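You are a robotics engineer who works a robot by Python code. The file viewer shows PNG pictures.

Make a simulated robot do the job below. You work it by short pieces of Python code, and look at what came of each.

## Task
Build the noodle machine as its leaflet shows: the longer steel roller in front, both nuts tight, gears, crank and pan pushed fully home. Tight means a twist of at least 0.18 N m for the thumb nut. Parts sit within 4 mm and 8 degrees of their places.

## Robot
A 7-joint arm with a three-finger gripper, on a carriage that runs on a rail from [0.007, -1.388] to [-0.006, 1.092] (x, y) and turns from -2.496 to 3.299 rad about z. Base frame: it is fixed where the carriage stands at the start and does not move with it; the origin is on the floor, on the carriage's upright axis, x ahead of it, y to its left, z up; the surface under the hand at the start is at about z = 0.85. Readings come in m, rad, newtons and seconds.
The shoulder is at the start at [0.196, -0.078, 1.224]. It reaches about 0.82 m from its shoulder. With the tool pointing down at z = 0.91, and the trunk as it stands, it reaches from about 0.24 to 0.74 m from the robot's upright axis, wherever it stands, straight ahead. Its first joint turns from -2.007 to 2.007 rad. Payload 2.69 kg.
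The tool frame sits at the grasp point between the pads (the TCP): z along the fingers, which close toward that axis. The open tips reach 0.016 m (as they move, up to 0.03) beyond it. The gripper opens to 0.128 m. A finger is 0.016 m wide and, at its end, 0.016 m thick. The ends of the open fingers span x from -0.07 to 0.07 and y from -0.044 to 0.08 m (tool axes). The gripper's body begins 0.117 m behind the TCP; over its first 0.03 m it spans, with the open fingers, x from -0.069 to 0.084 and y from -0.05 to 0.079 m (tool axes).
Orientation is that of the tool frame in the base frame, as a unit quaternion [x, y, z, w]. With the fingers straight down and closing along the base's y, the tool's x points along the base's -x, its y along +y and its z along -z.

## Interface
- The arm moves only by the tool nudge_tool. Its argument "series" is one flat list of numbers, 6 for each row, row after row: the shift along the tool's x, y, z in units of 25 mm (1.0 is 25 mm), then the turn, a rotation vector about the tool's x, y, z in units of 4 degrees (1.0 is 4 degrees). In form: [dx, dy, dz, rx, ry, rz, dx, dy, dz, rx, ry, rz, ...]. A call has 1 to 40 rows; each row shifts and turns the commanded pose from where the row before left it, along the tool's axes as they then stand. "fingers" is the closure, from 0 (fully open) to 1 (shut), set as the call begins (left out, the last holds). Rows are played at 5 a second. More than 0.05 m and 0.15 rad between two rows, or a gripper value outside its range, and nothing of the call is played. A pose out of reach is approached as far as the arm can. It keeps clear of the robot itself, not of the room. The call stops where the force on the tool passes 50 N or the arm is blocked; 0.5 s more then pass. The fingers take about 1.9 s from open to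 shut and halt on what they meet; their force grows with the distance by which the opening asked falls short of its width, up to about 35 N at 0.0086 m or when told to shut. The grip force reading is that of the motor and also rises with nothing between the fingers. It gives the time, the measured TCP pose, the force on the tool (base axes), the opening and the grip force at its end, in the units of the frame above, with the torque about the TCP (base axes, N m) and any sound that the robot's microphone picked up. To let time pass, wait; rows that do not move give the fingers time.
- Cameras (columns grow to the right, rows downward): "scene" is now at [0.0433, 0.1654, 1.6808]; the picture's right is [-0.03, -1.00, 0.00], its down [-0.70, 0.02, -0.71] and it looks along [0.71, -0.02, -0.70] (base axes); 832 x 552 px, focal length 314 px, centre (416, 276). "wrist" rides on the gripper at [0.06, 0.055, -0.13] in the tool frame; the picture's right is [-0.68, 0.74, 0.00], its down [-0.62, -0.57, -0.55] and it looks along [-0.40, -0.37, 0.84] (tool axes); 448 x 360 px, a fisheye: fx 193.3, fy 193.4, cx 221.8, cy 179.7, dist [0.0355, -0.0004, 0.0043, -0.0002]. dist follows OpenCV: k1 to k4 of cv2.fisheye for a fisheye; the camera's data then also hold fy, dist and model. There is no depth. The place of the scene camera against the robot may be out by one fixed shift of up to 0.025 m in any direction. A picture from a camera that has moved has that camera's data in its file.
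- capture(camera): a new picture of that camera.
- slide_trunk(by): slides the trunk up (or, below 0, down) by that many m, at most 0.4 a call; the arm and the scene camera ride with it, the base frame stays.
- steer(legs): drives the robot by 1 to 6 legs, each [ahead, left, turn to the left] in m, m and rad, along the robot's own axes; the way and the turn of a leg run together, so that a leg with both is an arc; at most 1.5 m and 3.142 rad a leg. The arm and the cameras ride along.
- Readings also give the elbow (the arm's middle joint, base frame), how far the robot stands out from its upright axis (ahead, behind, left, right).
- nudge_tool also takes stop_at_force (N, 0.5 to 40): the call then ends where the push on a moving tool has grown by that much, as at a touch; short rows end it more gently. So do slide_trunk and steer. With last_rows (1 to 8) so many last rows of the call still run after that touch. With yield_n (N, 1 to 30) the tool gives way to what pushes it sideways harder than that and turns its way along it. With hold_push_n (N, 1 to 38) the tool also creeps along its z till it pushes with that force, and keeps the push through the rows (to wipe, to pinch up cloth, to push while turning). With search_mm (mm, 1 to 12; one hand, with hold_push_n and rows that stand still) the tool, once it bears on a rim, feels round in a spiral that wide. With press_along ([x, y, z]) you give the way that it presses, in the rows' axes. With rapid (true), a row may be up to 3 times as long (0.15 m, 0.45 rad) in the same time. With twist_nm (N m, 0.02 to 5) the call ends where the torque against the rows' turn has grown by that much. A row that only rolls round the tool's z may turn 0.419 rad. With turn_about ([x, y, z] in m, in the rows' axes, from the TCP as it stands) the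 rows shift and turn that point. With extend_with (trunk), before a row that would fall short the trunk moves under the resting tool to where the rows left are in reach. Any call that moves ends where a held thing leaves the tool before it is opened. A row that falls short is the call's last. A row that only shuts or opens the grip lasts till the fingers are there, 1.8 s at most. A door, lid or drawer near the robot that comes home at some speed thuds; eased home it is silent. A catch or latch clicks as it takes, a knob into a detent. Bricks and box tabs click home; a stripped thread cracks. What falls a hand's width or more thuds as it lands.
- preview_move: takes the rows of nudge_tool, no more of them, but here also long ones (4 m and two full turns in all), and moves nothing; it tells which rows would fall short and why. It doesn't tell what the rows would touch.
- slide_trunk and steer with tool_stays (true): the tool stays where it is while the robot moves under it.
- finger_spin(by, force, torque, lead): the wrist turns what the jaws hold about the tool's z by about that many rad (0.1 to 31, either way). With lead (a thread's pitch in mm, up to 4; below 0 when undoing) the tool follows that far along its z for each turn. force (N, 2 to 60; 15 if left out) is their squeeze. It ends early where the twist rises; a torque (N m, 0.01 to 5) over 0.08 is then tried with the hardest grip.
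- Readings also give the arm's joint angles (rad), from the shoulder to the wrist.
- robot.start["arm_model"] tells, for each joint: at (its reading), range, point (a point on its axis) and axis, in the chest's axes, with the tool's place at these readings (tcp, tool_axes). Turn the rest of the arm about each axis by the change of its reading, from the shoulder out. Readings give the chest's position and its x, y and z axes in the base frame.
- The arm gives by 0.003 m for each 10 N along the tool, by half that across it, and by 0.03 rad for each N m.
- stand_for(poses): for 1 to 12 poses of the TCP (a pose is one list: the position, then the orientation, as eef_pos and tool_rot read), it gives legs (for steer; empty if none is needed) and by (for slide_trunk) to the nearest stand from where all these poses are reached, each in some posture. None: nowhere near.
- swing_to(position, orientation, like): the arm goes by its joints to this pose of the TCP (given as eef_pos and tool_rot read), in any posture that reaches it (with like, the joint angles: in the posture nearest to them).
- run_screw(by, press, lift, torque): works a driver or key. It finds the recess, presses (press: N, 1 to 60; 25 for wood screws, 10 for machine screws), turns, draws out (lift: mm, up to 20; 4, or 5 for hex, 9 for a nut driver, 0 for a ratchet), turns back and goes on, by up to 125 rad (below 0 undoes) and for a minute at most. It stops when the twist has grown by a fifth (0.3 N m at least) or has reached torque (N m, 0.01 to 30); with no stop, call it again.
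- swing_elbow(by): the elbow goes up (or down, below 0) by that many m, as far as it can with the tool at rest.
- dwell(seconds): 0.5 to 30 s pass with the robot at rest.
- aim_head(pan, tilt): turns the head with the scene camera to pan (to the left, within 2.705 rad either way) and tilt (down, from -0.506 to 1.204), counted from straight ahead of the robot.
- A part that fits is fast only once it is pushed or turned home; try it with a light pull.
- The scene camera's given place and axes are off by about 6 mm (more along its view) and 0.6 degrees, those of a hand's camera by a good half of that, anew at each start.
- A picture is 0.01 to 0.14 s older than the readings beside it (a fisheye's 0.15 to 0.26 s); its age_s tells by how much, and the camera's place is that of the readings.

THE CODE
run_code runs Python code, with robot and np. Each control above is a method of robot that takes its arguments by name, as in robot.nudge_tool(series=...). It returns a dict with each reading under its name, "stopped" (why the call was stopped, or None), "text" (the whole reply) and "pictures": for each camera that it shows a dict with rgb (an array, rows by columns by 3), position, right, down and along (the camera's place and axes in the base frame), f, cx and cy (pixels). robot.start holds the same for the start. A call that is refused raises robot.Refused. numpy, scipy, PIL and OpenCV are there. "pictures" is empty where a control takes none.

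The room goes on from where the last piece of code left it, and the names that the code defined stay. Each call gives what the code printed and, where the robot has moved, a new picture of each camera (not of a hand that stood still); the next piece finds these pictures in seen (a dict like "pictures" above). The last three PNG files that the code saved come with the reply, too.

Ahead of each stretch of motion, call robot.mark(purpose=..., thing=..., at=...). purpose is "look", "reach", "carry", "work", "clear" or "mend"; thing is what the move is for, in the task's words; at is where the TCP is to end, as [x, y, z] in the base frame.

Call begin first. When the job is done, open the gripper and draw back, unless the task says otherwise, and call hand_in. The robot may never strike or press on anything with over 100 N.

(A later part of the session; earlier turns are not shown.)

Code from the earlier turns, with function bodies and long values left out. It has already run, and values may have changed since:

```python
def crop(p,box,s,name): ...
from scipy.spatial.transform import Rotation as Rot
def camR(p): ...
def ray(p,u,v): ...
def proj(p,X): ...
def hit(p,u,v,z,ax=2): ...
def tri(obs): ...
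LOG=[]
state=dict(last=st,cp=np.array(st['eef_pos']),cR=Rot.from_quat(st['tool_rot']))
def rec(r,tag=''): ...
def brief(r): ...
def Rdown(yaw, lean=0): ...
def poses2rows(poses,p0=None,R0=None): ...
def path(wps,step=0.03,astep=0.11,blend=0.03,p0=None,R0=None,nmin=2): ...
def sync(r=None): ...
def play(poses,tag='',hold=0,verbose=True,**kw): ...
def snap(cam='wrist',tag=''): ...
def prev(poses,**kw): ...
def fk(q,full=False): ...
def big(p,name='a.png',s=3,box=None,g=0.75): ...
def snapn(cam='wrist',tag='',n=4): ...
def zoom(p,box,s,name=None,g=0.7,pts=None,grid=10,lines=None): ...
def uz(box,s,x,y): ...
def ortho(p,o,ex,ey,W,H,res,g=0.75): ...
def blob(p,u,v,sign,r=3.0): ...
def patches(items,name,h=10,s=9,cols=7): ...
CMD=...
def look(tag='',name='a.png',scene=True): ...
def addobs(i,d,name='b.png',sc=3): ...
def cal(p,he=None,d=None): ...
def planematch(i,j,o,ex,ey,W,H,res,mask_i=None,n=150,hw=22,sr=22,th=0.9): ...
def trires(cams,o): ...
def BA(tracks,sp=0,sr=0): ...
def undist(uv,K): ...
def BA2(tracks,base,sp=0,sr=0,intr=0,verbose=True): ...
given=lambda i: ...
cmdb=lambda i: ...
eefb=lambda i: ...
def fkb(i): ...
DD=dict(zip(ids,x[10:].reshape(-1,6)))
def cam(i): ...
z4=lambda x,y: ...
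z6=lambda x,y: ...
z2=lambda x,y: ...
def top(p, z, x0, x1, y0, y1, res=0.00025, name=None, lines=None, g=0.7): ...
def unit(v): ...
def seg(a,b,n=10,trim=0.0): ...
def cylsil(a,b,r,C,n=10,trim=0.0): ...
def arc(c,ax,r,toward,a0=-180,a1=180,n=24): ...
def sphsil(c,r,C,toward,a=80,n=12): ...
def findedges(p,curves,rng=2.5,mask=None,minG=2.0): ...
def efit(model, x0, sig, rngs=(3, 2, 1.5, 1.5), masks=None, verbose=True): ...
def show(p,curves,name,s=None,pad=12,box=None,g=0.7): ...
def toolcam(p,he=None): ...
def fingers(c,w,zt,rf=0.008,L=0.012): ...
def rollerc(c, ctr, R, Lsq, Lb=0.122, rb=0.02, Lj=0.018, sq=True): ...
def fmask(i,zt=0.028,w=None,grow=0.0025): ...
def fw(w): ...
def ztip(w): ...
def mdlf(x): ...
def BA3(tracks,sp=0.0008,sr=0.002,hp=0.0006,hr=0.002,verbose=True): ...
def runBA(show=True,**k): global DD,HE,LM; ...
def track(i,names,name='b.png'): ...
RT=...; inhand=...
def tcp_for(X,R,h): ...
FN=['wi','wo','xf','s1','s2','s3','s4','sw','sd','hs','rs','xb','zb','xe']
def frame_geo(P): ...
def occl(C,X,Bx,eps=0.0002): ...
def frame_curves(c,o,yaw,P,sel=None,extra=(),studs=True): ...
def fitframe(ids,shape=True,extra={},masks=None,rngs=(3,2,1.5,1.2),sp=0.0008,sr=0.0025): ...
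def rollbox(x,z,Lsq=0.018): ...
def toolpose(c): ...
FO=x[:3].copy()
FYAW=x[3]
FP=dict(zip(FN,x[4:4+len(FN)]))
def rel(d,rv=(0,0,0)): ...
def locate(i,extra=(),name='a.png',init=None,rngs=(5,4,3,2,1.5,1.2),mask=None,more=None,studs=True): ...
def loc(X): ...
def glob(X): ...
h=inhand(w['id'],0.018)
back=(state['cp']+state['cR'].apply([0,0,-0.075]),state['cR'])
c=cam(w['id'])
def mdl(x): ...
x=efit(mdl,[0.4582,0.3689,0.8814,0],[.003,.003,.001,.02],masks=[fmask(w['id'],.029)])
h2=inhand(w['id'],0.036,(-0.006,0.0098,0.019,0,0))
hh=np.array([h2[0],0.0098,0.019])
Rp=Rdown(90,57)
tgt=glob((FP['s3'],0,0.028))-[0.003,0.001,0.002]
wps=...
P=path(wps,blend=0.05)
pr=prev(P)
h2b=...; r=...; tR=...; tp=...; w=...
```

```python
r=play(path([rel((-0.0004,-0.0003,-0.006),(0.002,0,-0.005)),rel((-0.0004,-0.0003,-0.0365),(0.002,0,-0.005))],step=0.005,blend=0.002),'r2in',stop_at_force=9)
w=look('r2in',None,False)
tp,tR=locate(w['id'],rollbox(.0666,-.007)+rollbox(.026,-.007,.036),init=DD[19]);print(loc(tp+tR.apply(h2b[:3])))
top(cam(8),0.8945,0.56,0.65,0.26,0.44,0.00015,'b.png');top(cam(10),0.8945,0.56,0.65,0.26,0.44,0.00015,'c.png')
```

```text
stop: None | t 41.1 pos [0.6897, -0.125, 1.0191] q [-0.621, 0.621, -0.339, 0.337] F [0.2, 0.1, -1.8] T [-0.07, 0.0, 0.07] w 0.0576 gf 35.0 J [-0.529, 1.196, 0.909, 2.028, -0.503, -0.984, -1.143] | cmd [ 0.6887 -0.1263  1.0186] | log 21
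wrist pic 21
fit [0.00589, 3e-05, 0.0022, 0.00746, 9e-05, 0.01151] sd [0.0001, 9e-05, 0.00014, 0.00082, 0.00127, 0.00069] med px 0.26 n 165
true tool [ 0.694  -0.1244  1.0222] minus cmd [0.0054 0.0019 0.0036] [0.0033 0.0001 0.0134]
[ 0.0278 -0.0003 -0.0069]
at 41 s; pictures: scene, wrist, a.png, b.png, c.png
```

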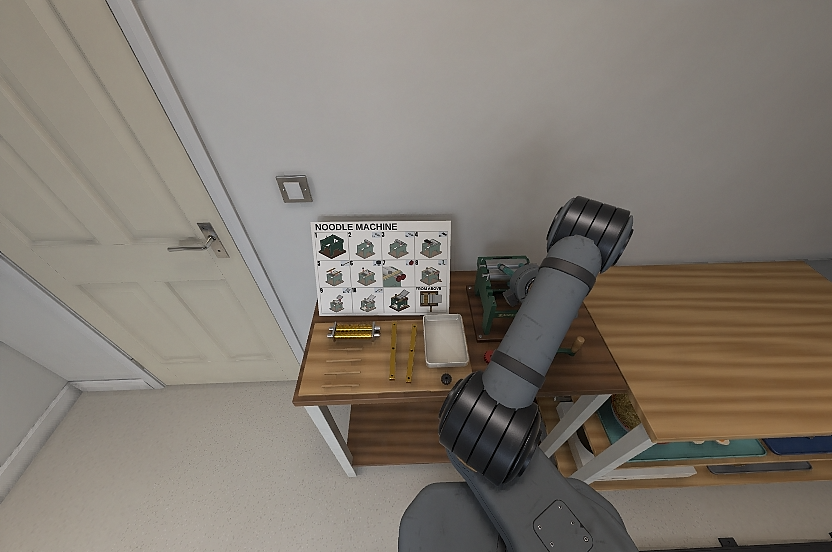

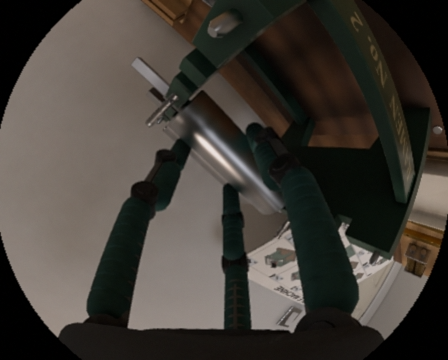

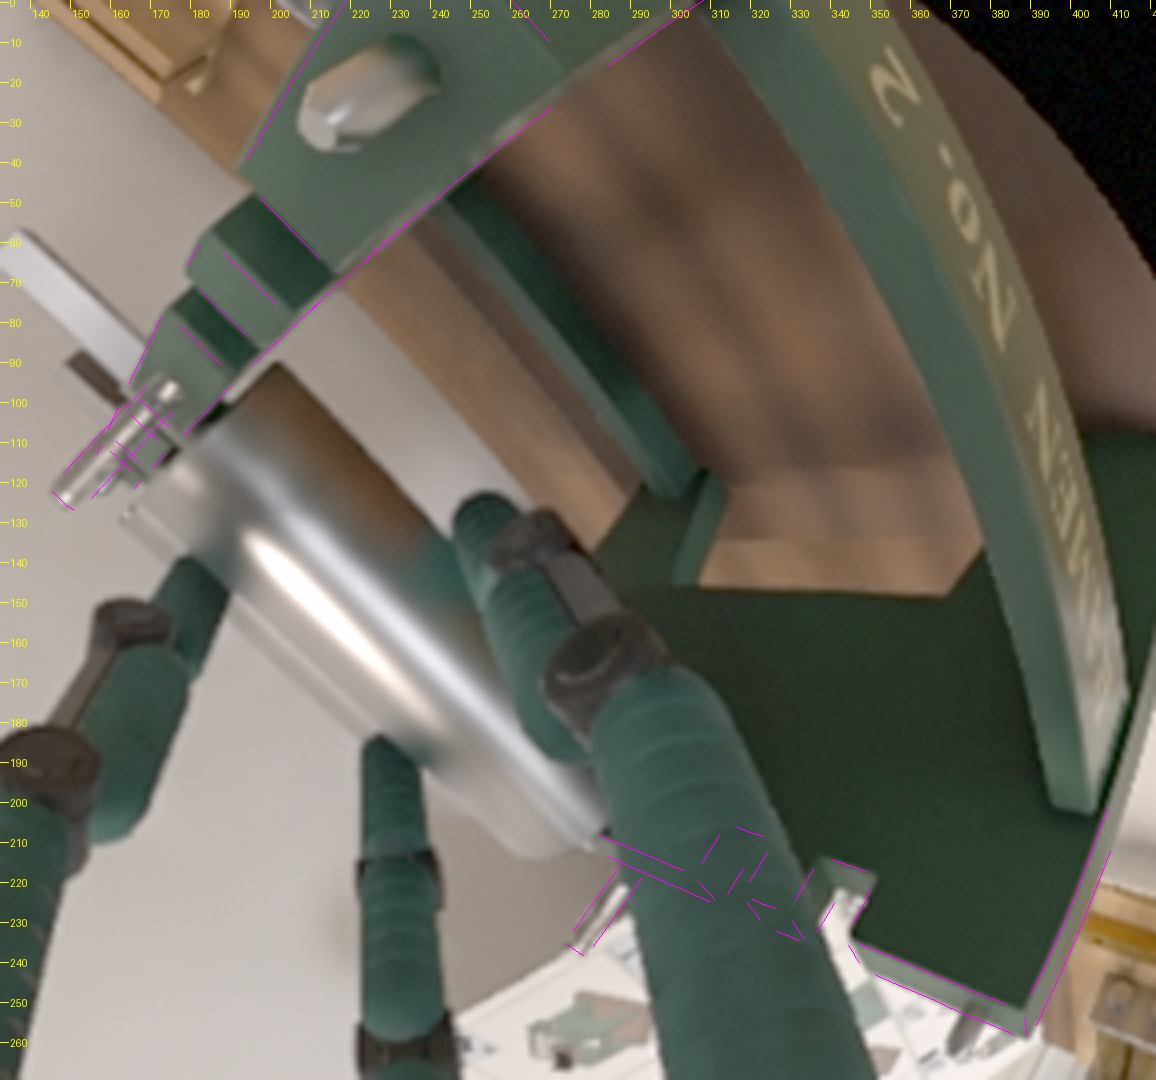

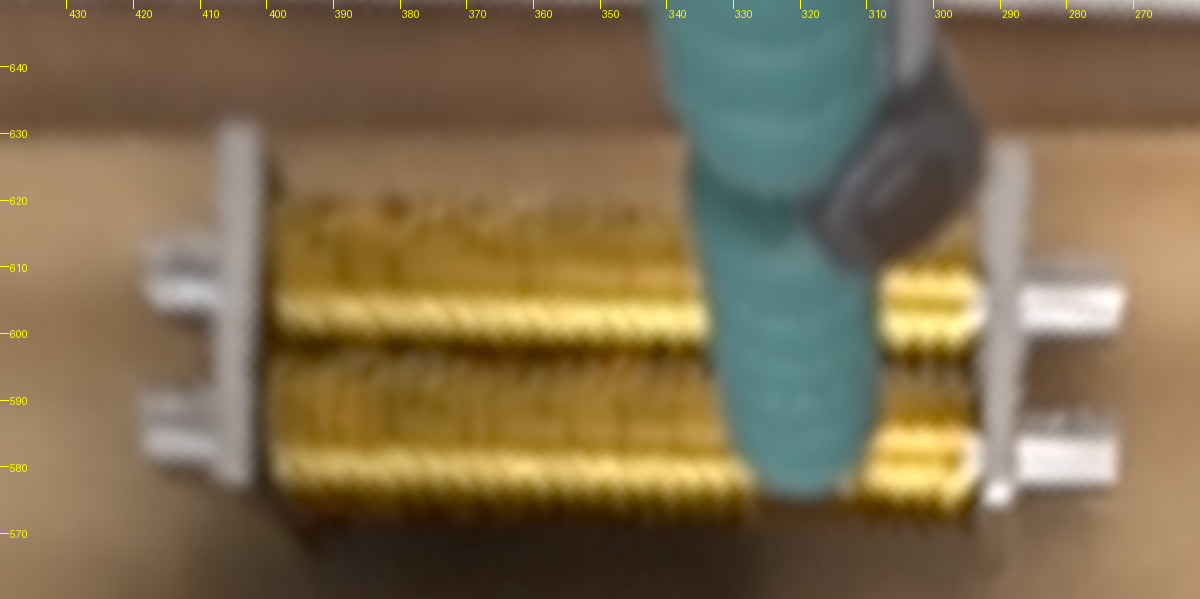

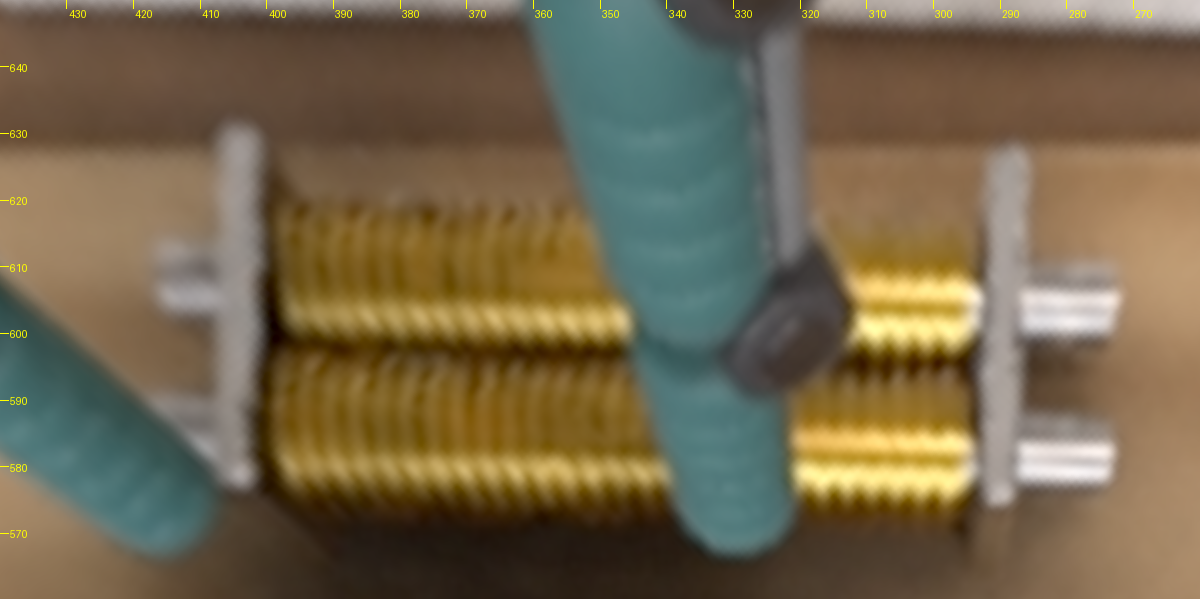

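```python
robot.mark(purpose='clear',thing='longer steel roller',at=(state['cp']+state['cR'].apply([0,0,-0.06])).tolist())
r=play([],hold=1,fingers=fw(0.068))
Rc=Rdown(90-1.45);pc=np.array([0.6029,0.347,0.878]);hc=np.array([0,0.011,0.0195])
g=tcp_for(pc,Rc,hc)
robot.mark(purpose='reach',thing='cutter',at=g.tolist())
back=(state['cp']+state['cR'].apply([0,0,-0.05]),state['cR'])
P=path([back,((0.60,-0.115,1.11),Rdown(90,48)),((0.58,0.12,1.08),Rdown(90,15)),(g+[-0.005,0,0.09],Rc),(g+[0,0,0.04],Rc)],blend=0.025)
r=play(P,'cuta',fingers=fw(0.088));w=look('cuta',None)
def cutterc(c,ctr,R,hl=.0605,t=.006,hw=.027,hz=.0165):
    f=lambda *v:np.asarray(ctr)+R.apply(v);out=[]
    for s in(-1,1):
        for y in(hl,hl-t): out.append(seg(f(-hw,s*y,hz),f(hw,s*y,hz),14,.05))
        for x in(-hw,hw): out.append(seg(f(x,s*hl,hz),f(x,s*(hl-t),hz),4,.3))
        for x in(-.01215,.01215): out+=cylsil(f(x,s*(hl+.005),0),f(x,s*(hl+.014),0),.006,c['position'],3)
    return out
cs=[cam(8),cam(10),cam(12),cam(w['id'])]
def mdl(x): return [(c,cutterc(c,x[:3],Rot.from_euler('z',x[3]),*x[4:])) for c in cs[:2]]
xc=efit(mdl,[*pc,-0.025,.0605,.006,.027,.0165],[.003,.003,.003,.02,.002,.002,.002,.003],masks=[fmask(i,.029) for i in(8,10)]);show(*mdl(xc)[1],'b.png')
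def mdl(x): return [(c,cutterc(c,x[:3],Rot.from_euler('z',x[3]),*xc[4:])) for c in cs[3:]]
x=efit(mdl,xc[:4],[.003,.003,.001,.02],masks=[fmask(w['id'],.027)]);show(*mdl(x)[0],'c.png')
```

```text
stop: None | t 41.7 pos [0.6908, -0.1243, 1.0185] q [-0.621, 0.621, -0.339, 0.337] F [-0.2, 0.1, -0.4] T [-0.03, 0.0, 0.03] w 0.068 gf 0.1 J [-0.532, 1.197, 0.915, 2.026, -0.497, -0.986, -1.147] | cmd [ 0.6887 -0.1263  1.0186] | log 22
stop: None | t 48.1 pos [0.6139, 0.3487, 0.9372] q [-0.697, 0.717, 0.002, 0.0] F [0.8, -0.4, 0.3] T [-0.02, 0.0, -0.02] w 0.0879 gf 0.0 J [-0.354, -0.267, 1.232, 0.873, -0.33, 1.218, -1.258] | cmd [0.6139 0.3467 0.9375] | log 22
wrist pic 22
fit [0.60313, 0.34712, 0.87273, -0.03011, 0.06051, 0.00551, 0.02677, 0.0213] sd [0.00071, 0.00023, 0.00123, 0.00161, 0.00036, 0.00013, 0.0002, 0.00033] med px 0.19 n 171
fit [0.60485, 0.34875, 0.87132, -0.01861] sd [0.00014, 0.00011, 0.00027, 0.00195] med px 0.25 n 67
at 48 s; pictures: scene, wrist, b.png, c.png
```

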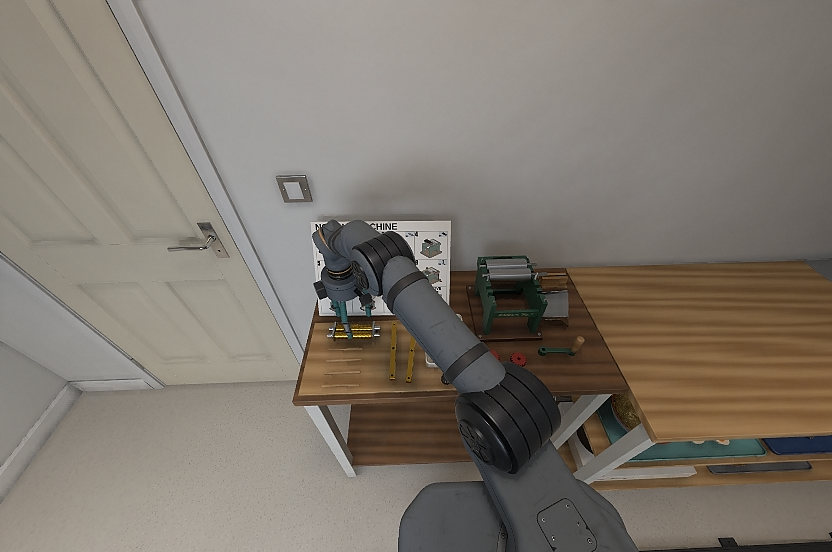

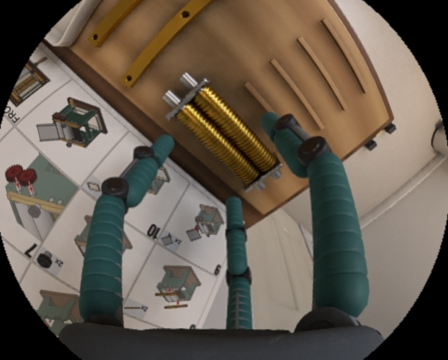

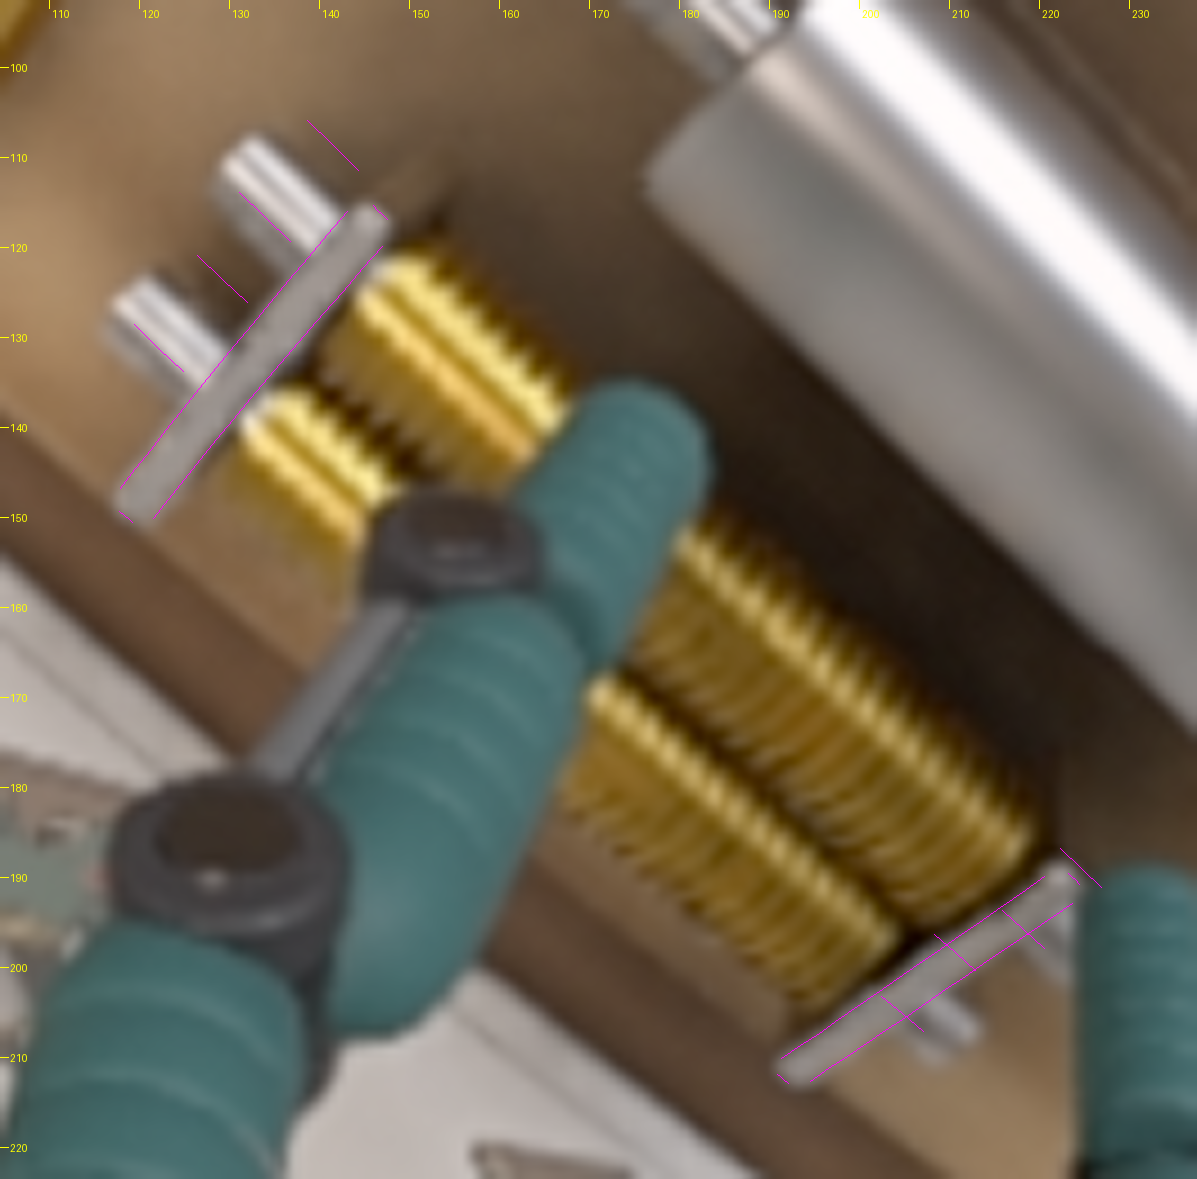

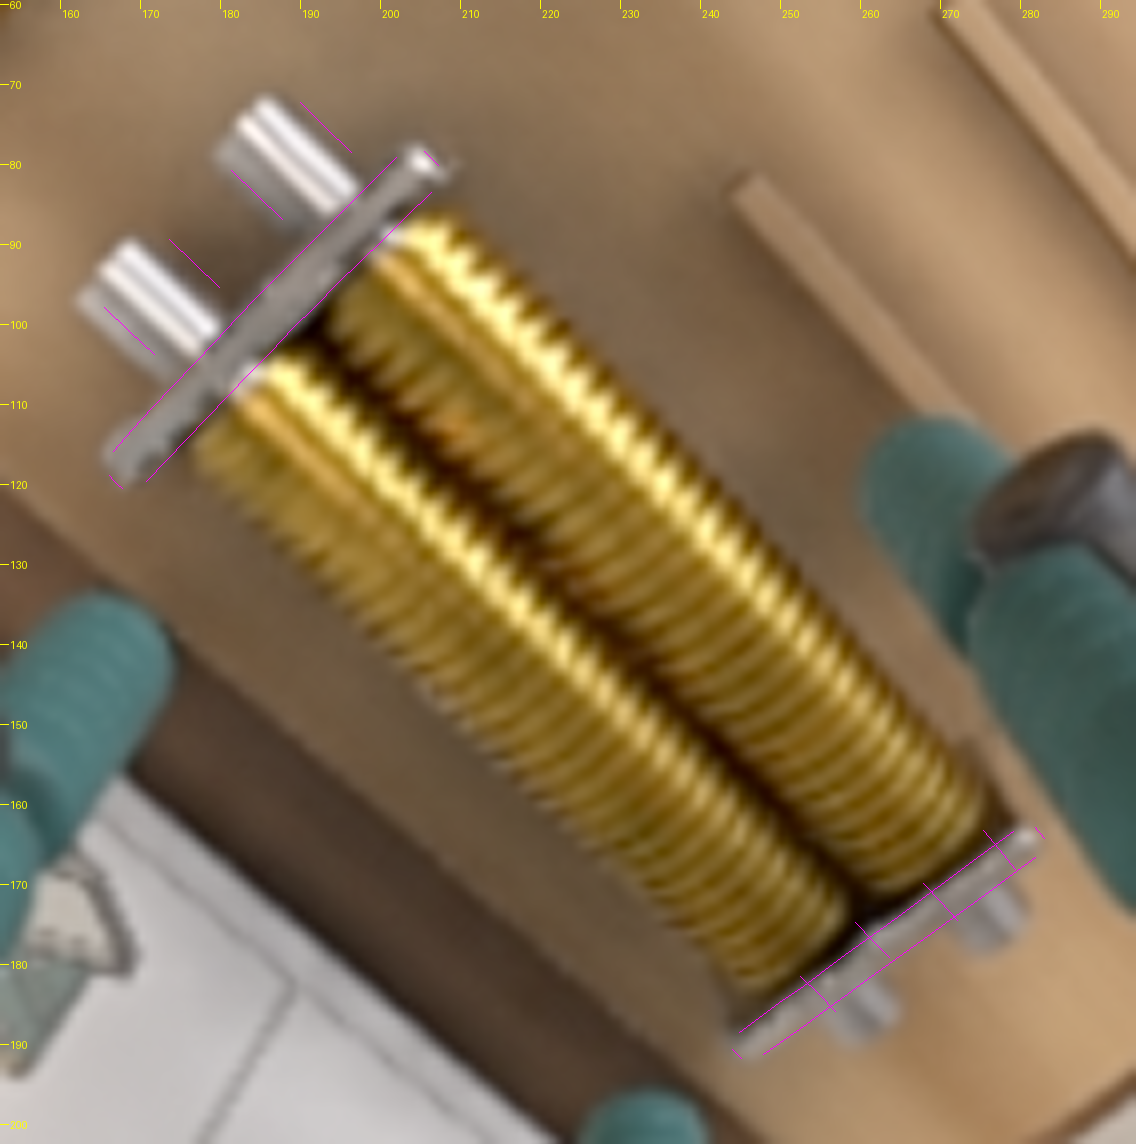

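```python
def mdl(x): return [(c,cutterc(c,np.array(x[:3])-[0,0,x[7]],Rot.from_euler('z',x[3]),*x[4:])) for c in cs[:2]+cs[3:]]
xc=efit(mdl,[.6035,.3475,.894,-0.025,.0605,.0055,.0268,.0125],[.003,.003,.003,.02,.001,.001,.001,.002],rngs=(2,2,1.5,1.5),masks=[fmask(i,.029) for i in(8,10,22)]);show(*mdl(xc)[2],'b.png')
pc=np.array([0.604,0.347,xc[2]-xc[7]]);g=tcp_for(pc,Rc,[0,0.011,0.018]);print(g);assert 0.894<g[2]<0.903
r=play(path([(g,Rc)],step=0.012),'cutb',stop_at_force=6)
assert not r['stopped']
r=play([],hold=1,fingers=fw(0.058))
w=look('cutgrip',None,False)
def cut_inhand(i,name='c.png'):
    c=toolcam(i);m=lambda x:[(c,cutterc(c,x[:3],Rot.from_rotvec(x[3:])*RT,*xc[4:]))]
    x=efit(m,[0,.011,.018,0,0,0],[.003,.002,.003,.02,.02,.01],rngs=(3,2,1.5),masks=[fmask(i,.03)]);show(*m(x)[0],name);return x
h3=cut_inhand(w['id'])
```

```text
fit [0.6043, 0.3476, 0.89214, -0.02709, 0.0609, 0.00534, 0.02706, 0.0135] sd [0.00023, 0.00011, 0.00043, 0.00126, 0.00015, 0.00012, 0.0001, 0.00031] med px 0.26 n 229
[0.615  0.3467 0.8966]
stop: None | t 50.2 pos [0.6149, 0.3477, 0.8966] q [-0.697, 0.717, 0.002, 0.0] F [0.8, -0.4, -0.6] T [0.0, 0.0, 0.02] w 0.0879 gf 0.1 J [-0.37, -0.246, 1.342, 0.808, -0.311, 1.162, -1.248] | cmd [0.615  0.3467 0.8966] | log 24
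stop: None | t 51.1 pos [0.6158, 0.3484, 0.8982] q [-0.697, 0.717, 0.002, 0.0] F [0.8, 0.2, 0.6] T [-0.01, -0.04, 0.04] w 0.069 gf 34.8 J [-0.37, -0.246, 1.34, 0.808, -0.312, 1.164, -1.25] | cmd [0.615  0.3467 0.8966] | log 24
wrist pic 24
fit [-0.00077, 0.0105, 0.01726, -0.00943, -0.01054, 0.01944] sd [0.00011, 0.00033, 0.0006, 0.01476, 0.00571, 0.00304] med px 0.32 n 46
at 51 s; pictures: scene, wrist, b.png, c.png
```

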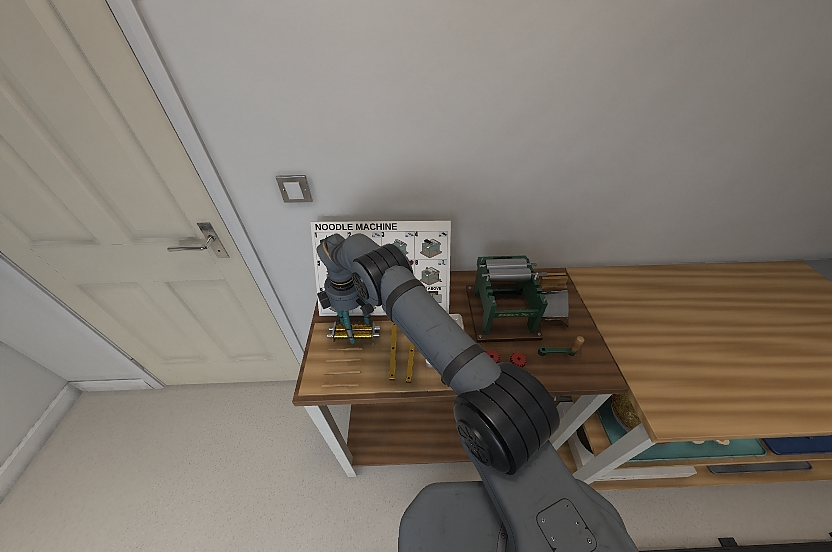

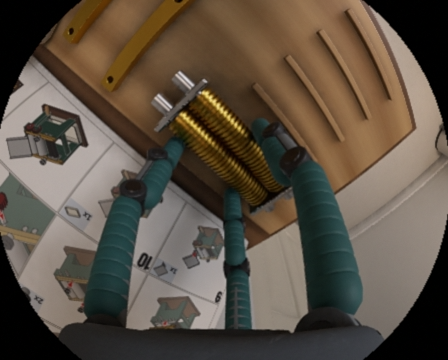

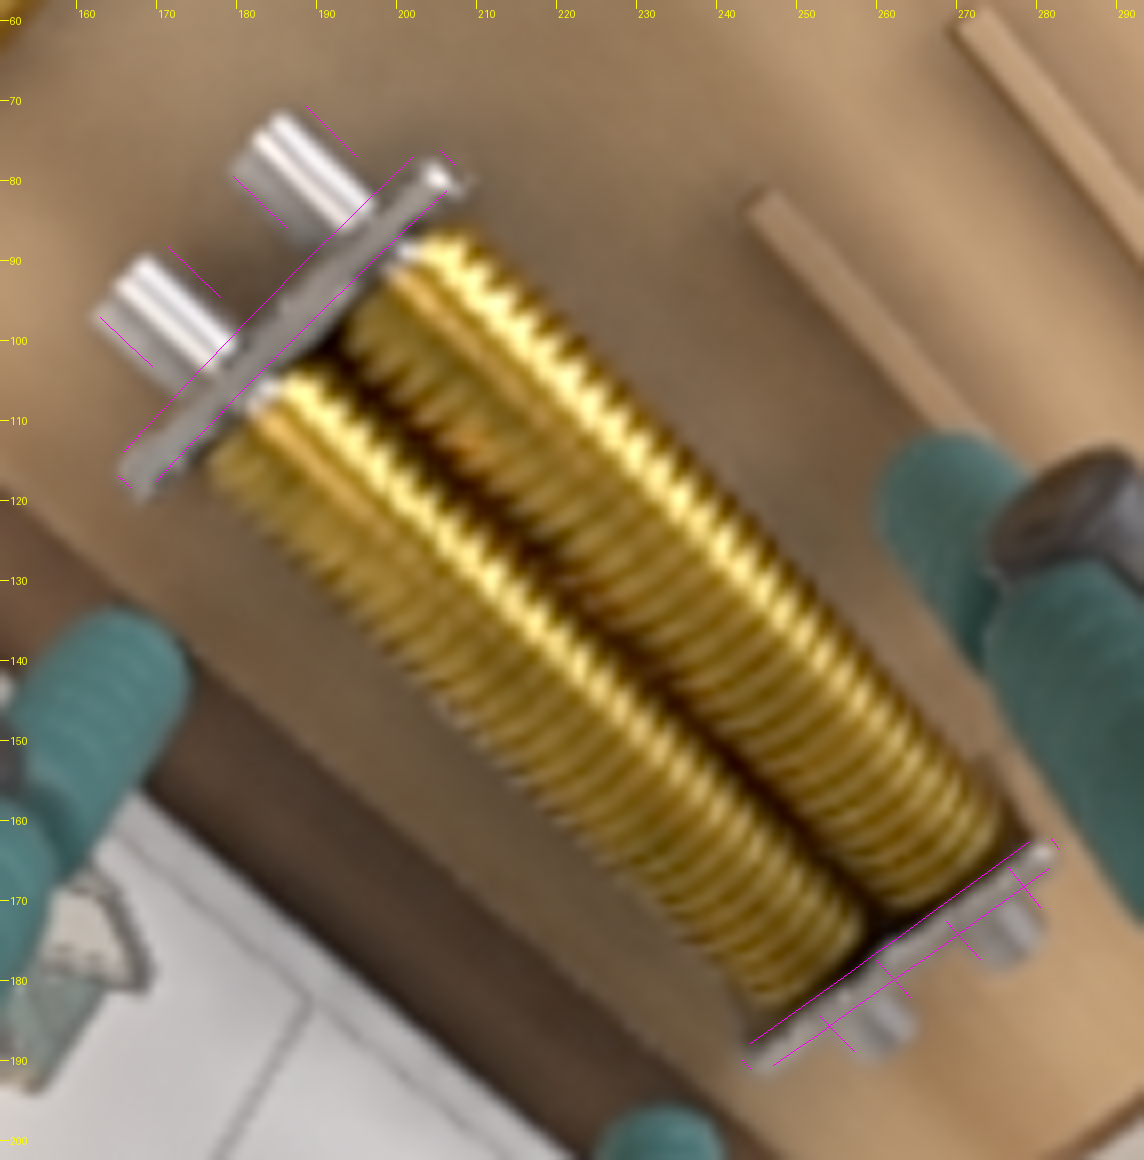

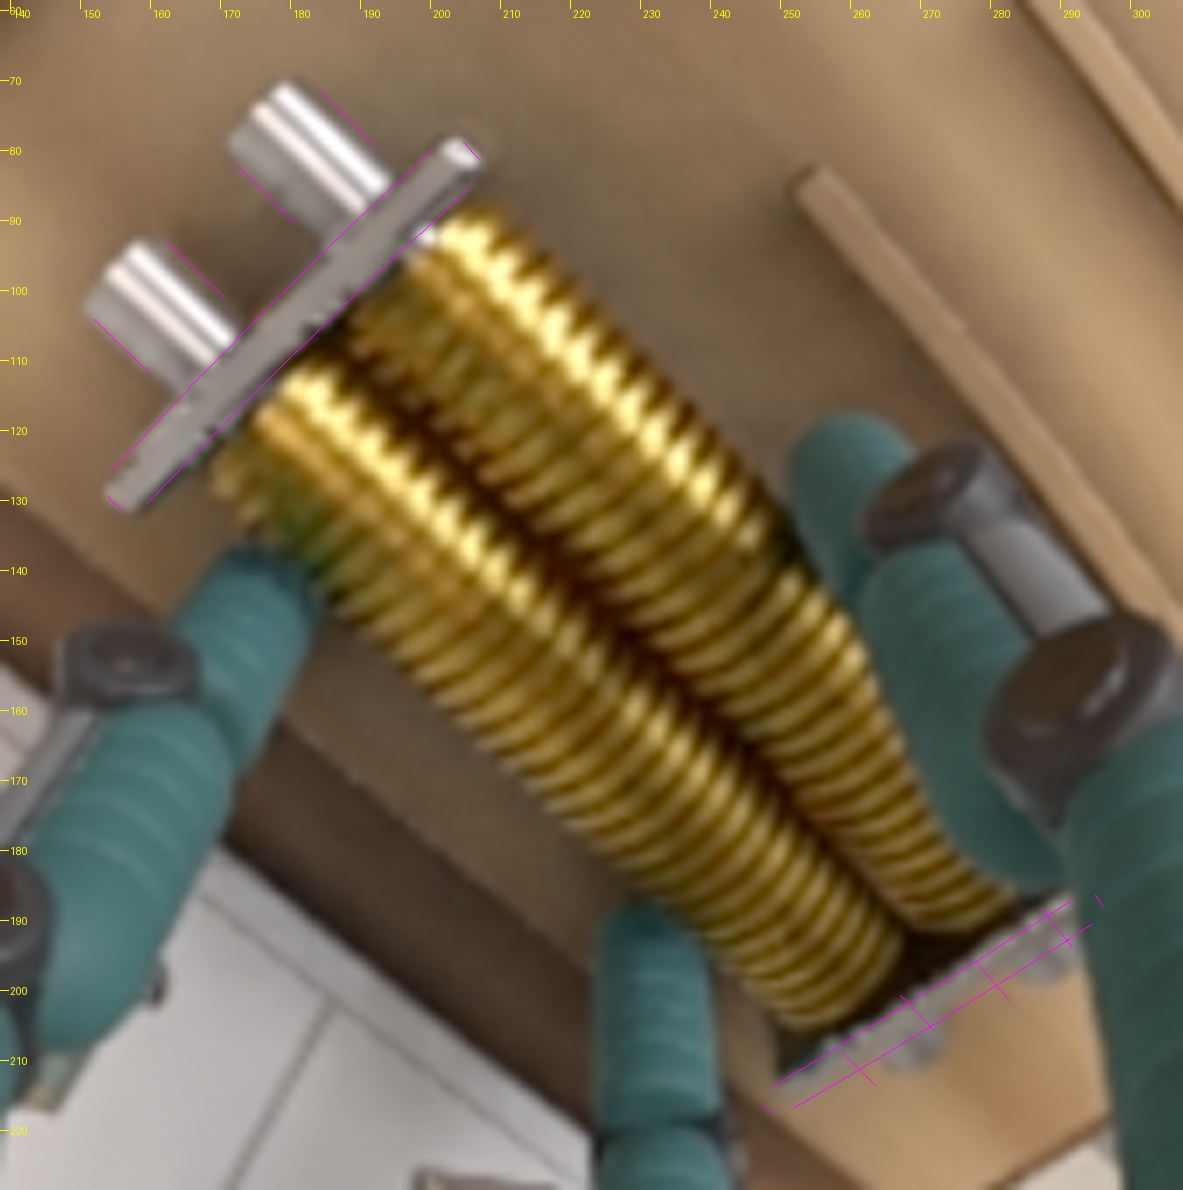

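```python
def cutterc(c,ctr,R,hl=.0605,t=.006,hw=.027,hz=.0165):
    f=lambda *v:np.asarray(ctr)+R.apply(v);out=[]
    for s in(-1,1):
        for y in(hl,hl-t): out.append(seg(f(-hw,s*y,hz),f(hw,s*y,hz),14,.05))
        for x in(-hw,hw): out.append(seg(f(x,s*hl,hz),f(x,s*(hl-t),hz),4,.3))
    for x in(-.01215,.01215): out+=cylsil(f(x,-(hl+.005),0),f(x,-(hl+.014),0),.006,c['position'],3)
    return out
hh=np.array([-0.0005,0.011,0.0175]);Rp=Rdown(90)
tgt=glob((-0.0405,0,0.024))-[0.002,0.0015,0.002];g2=tcp_for(tgt,Rp,hh)
P=path([(state['cp']+[-0.005,0,0.07],Rc),((0.61,0.12,1.07),Rp),(g2+[-0.012,0.0,0.045],Rp),(g2,Rp)],blend=0.03)
robot.mark(purpose='carry',thing='cutter',at=(g2-[0,0,.03]).tolist())
r=play(P,'cutover',hold=2);w=look('cutover',None);h3=cut_inhand(w['id'])
RB=rollbox(.0666,-.007)+rollbox(.026,-.007,.036)
cutbox=lambda z:[((-.068,-.062,z-.015),(-.013,.062,z+.015)),((-.06,-.078,z-.007),(-.021,.078,z+.007))]
tp,tR=locate(w['id'],RB+cutbox(.024),init=np.array([.001,0,0,0,0,0]));print(loc(tp+tR.apply(h3[:3])),(tR*Rot.from_rotvec(h3[3:])*RT).as_rotvec())
```

```text
stop: None | t 57.0 pos [0.6469, -0.1192, 1.0515] q [-0.707, 0.707, -0.001, 0.0] F [-0.6, 0.3, -5.5] T [0.01, -0.07, 0.04] w 0.069 gf 35.1 J [0.346, -0.197, 0.775, 1.351, -0.328, 1.19, -2.044] | cmd [ 0.6453 -0.1202  1.05  ] | log 25
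wrist pic 25
fit [-0.00063, 0.01088, 0.01721, -0.00759, -0.00678, 0.0134] sd [0.0001, 0.00044, 0.00048, 0.01226, 0.00583, 0.00482] med px 0.26 n 53
fit [0.00099, 0.00154, -0.0009, 0.00293, 0.00364, -0.00127] sd [0.00036, 0.0004, 0.00039, 0.00211, 0.0021, 0.00108] med px 0.19 n 104
true tool [ 0.6473 -0.1176  1.0502] minus cmd [0.0021 0.0026 0.0002] [ 0.0018  0.0014 -0.0012]
[-0.0403  0.0013  0.0225] [ 0.0086  0.009  -0.0146]
at 57 s; pictures: scene, wrist, c.png, a.png
```

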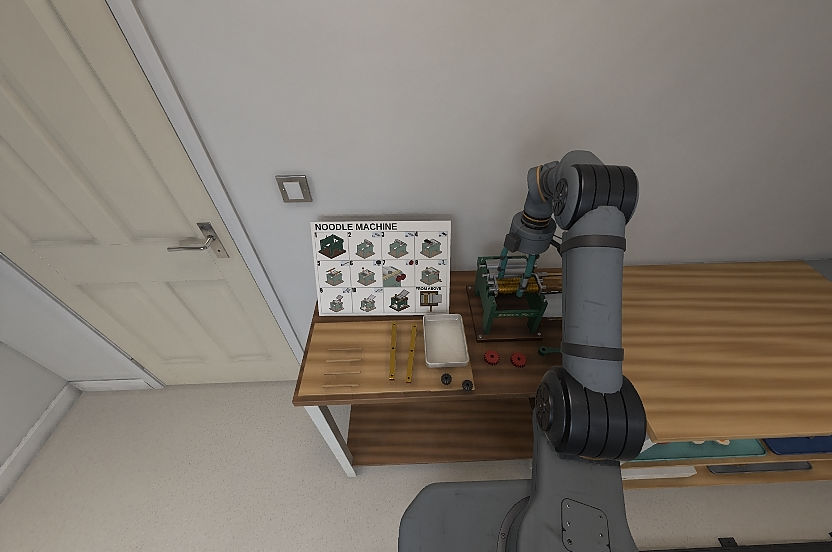

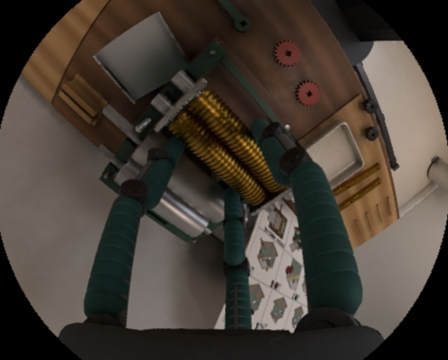

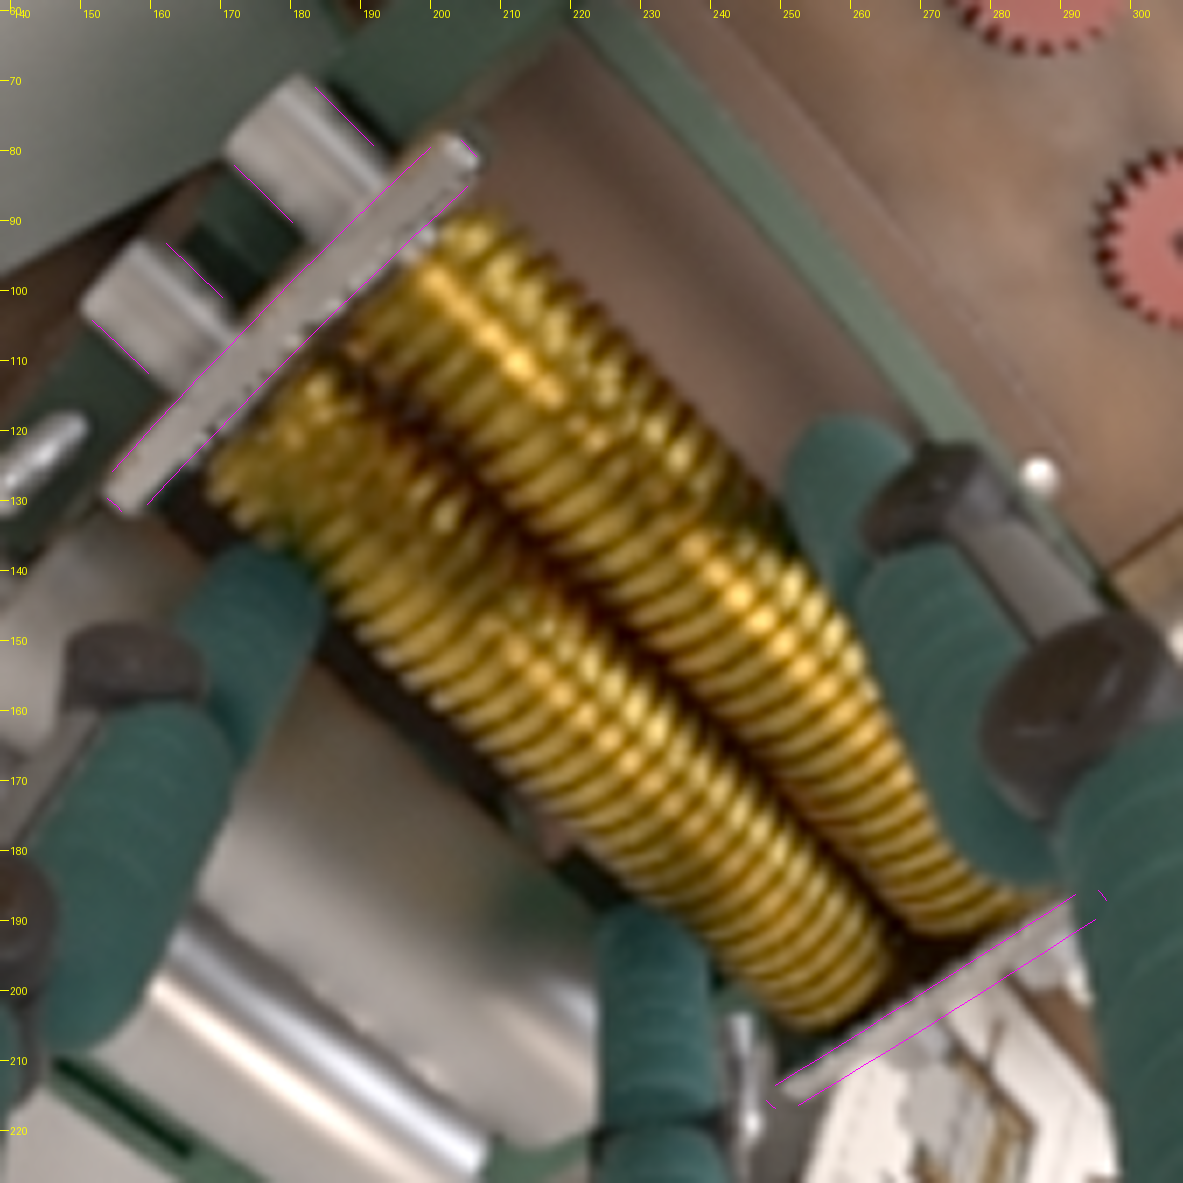

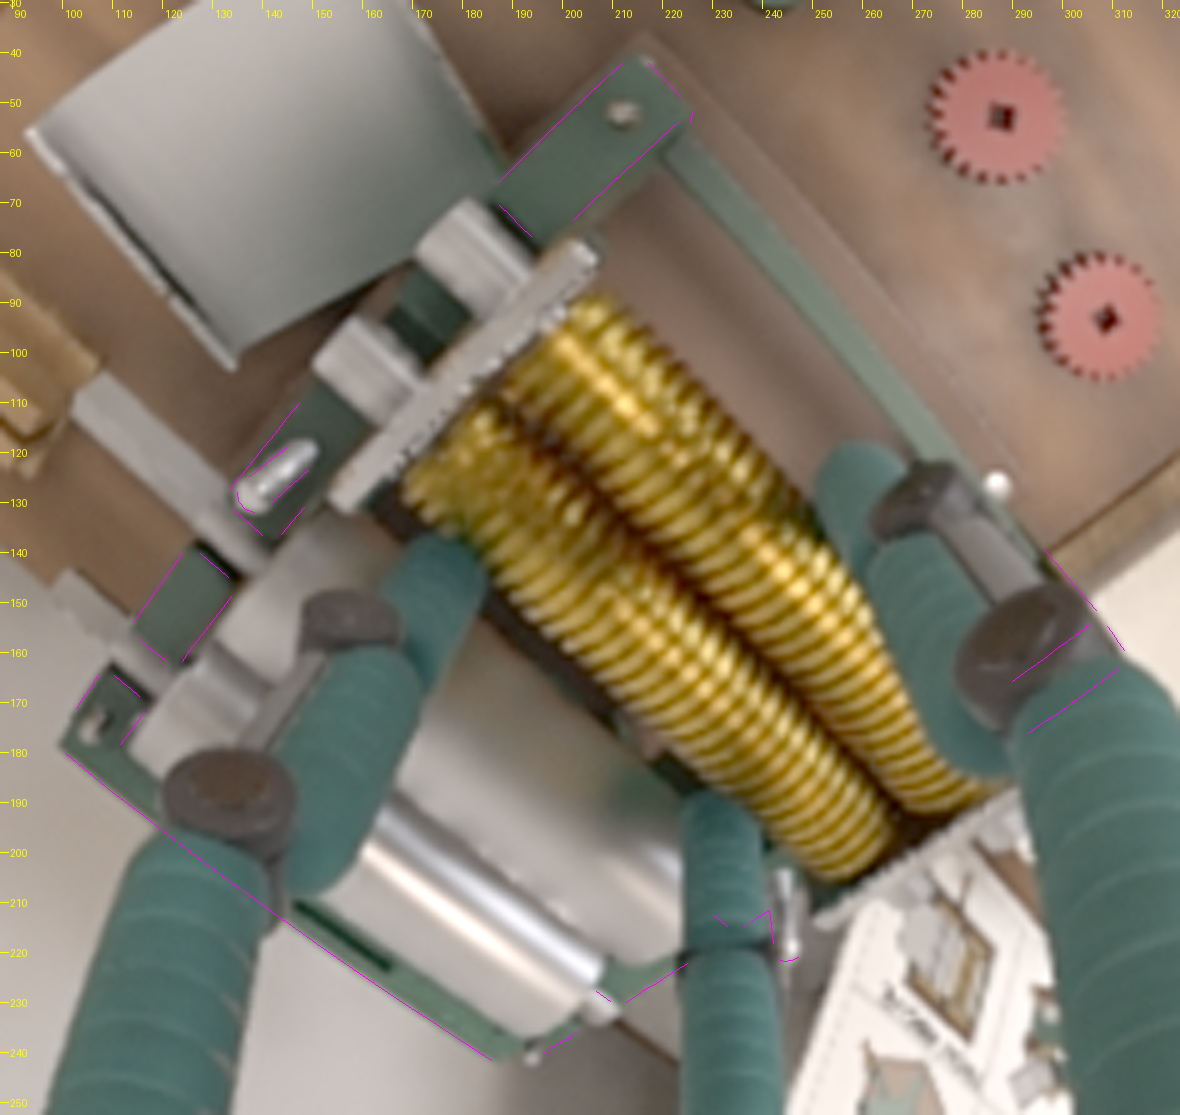

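```python
r=play(path([rel((-0.0002,-0.0012,-0.005),(0,0,0.009)),rel((-0.0002,-0.0012,-0.0305),(0,0,0.009))],step=0.005,blend=0.002),'cutin',stop_at_force=10)
w=look('cutin',None,False)
tp,tR=locate(w['id'],RB+cutbox(-.007),init=DD[25]);print(loc(tp+tR.apply(h3[:3])))
top(cam(6),0.8735,0.43,0.65,0.14,0.26,0.00018,'b.png');zoom(LOG[16],(30,0,170,170),7,'c.png')
```

```text
stop: None | t 59.0 pos [0.6482, -0.12, 1.0248] q [0.709, -0.705, 0.0, -0.003] F [2.3, 1.3, 0.6] T [-0.4, -0.03, -0.08] w 0.069 gf 35.1 J [0.353, -0.201, 0.826, 1.379, -0.29, 1.093, -2.028] | cmd [ 0.6451 -0.1214  1.0195] | log 27
wrist pic 27
fit [-0.00057, 0.00214, 0.00056, 0.00105, -3e-05, -0.00294] sd [0.00027, 0.00028, 0.00031, 0.00172, 0.00186, 0.00094] med px 0.19 n 136
true tool [ 0.6479 -0.1188  1.0235] minus cmd [0.0028 0.0026 0.0039] [ 0.0049 -0.004  -0.0069]
[-0.0397  0.0001 -0.0043]
at 59 s; pictures: scene, wrist, a.png, b.png, c.png
```

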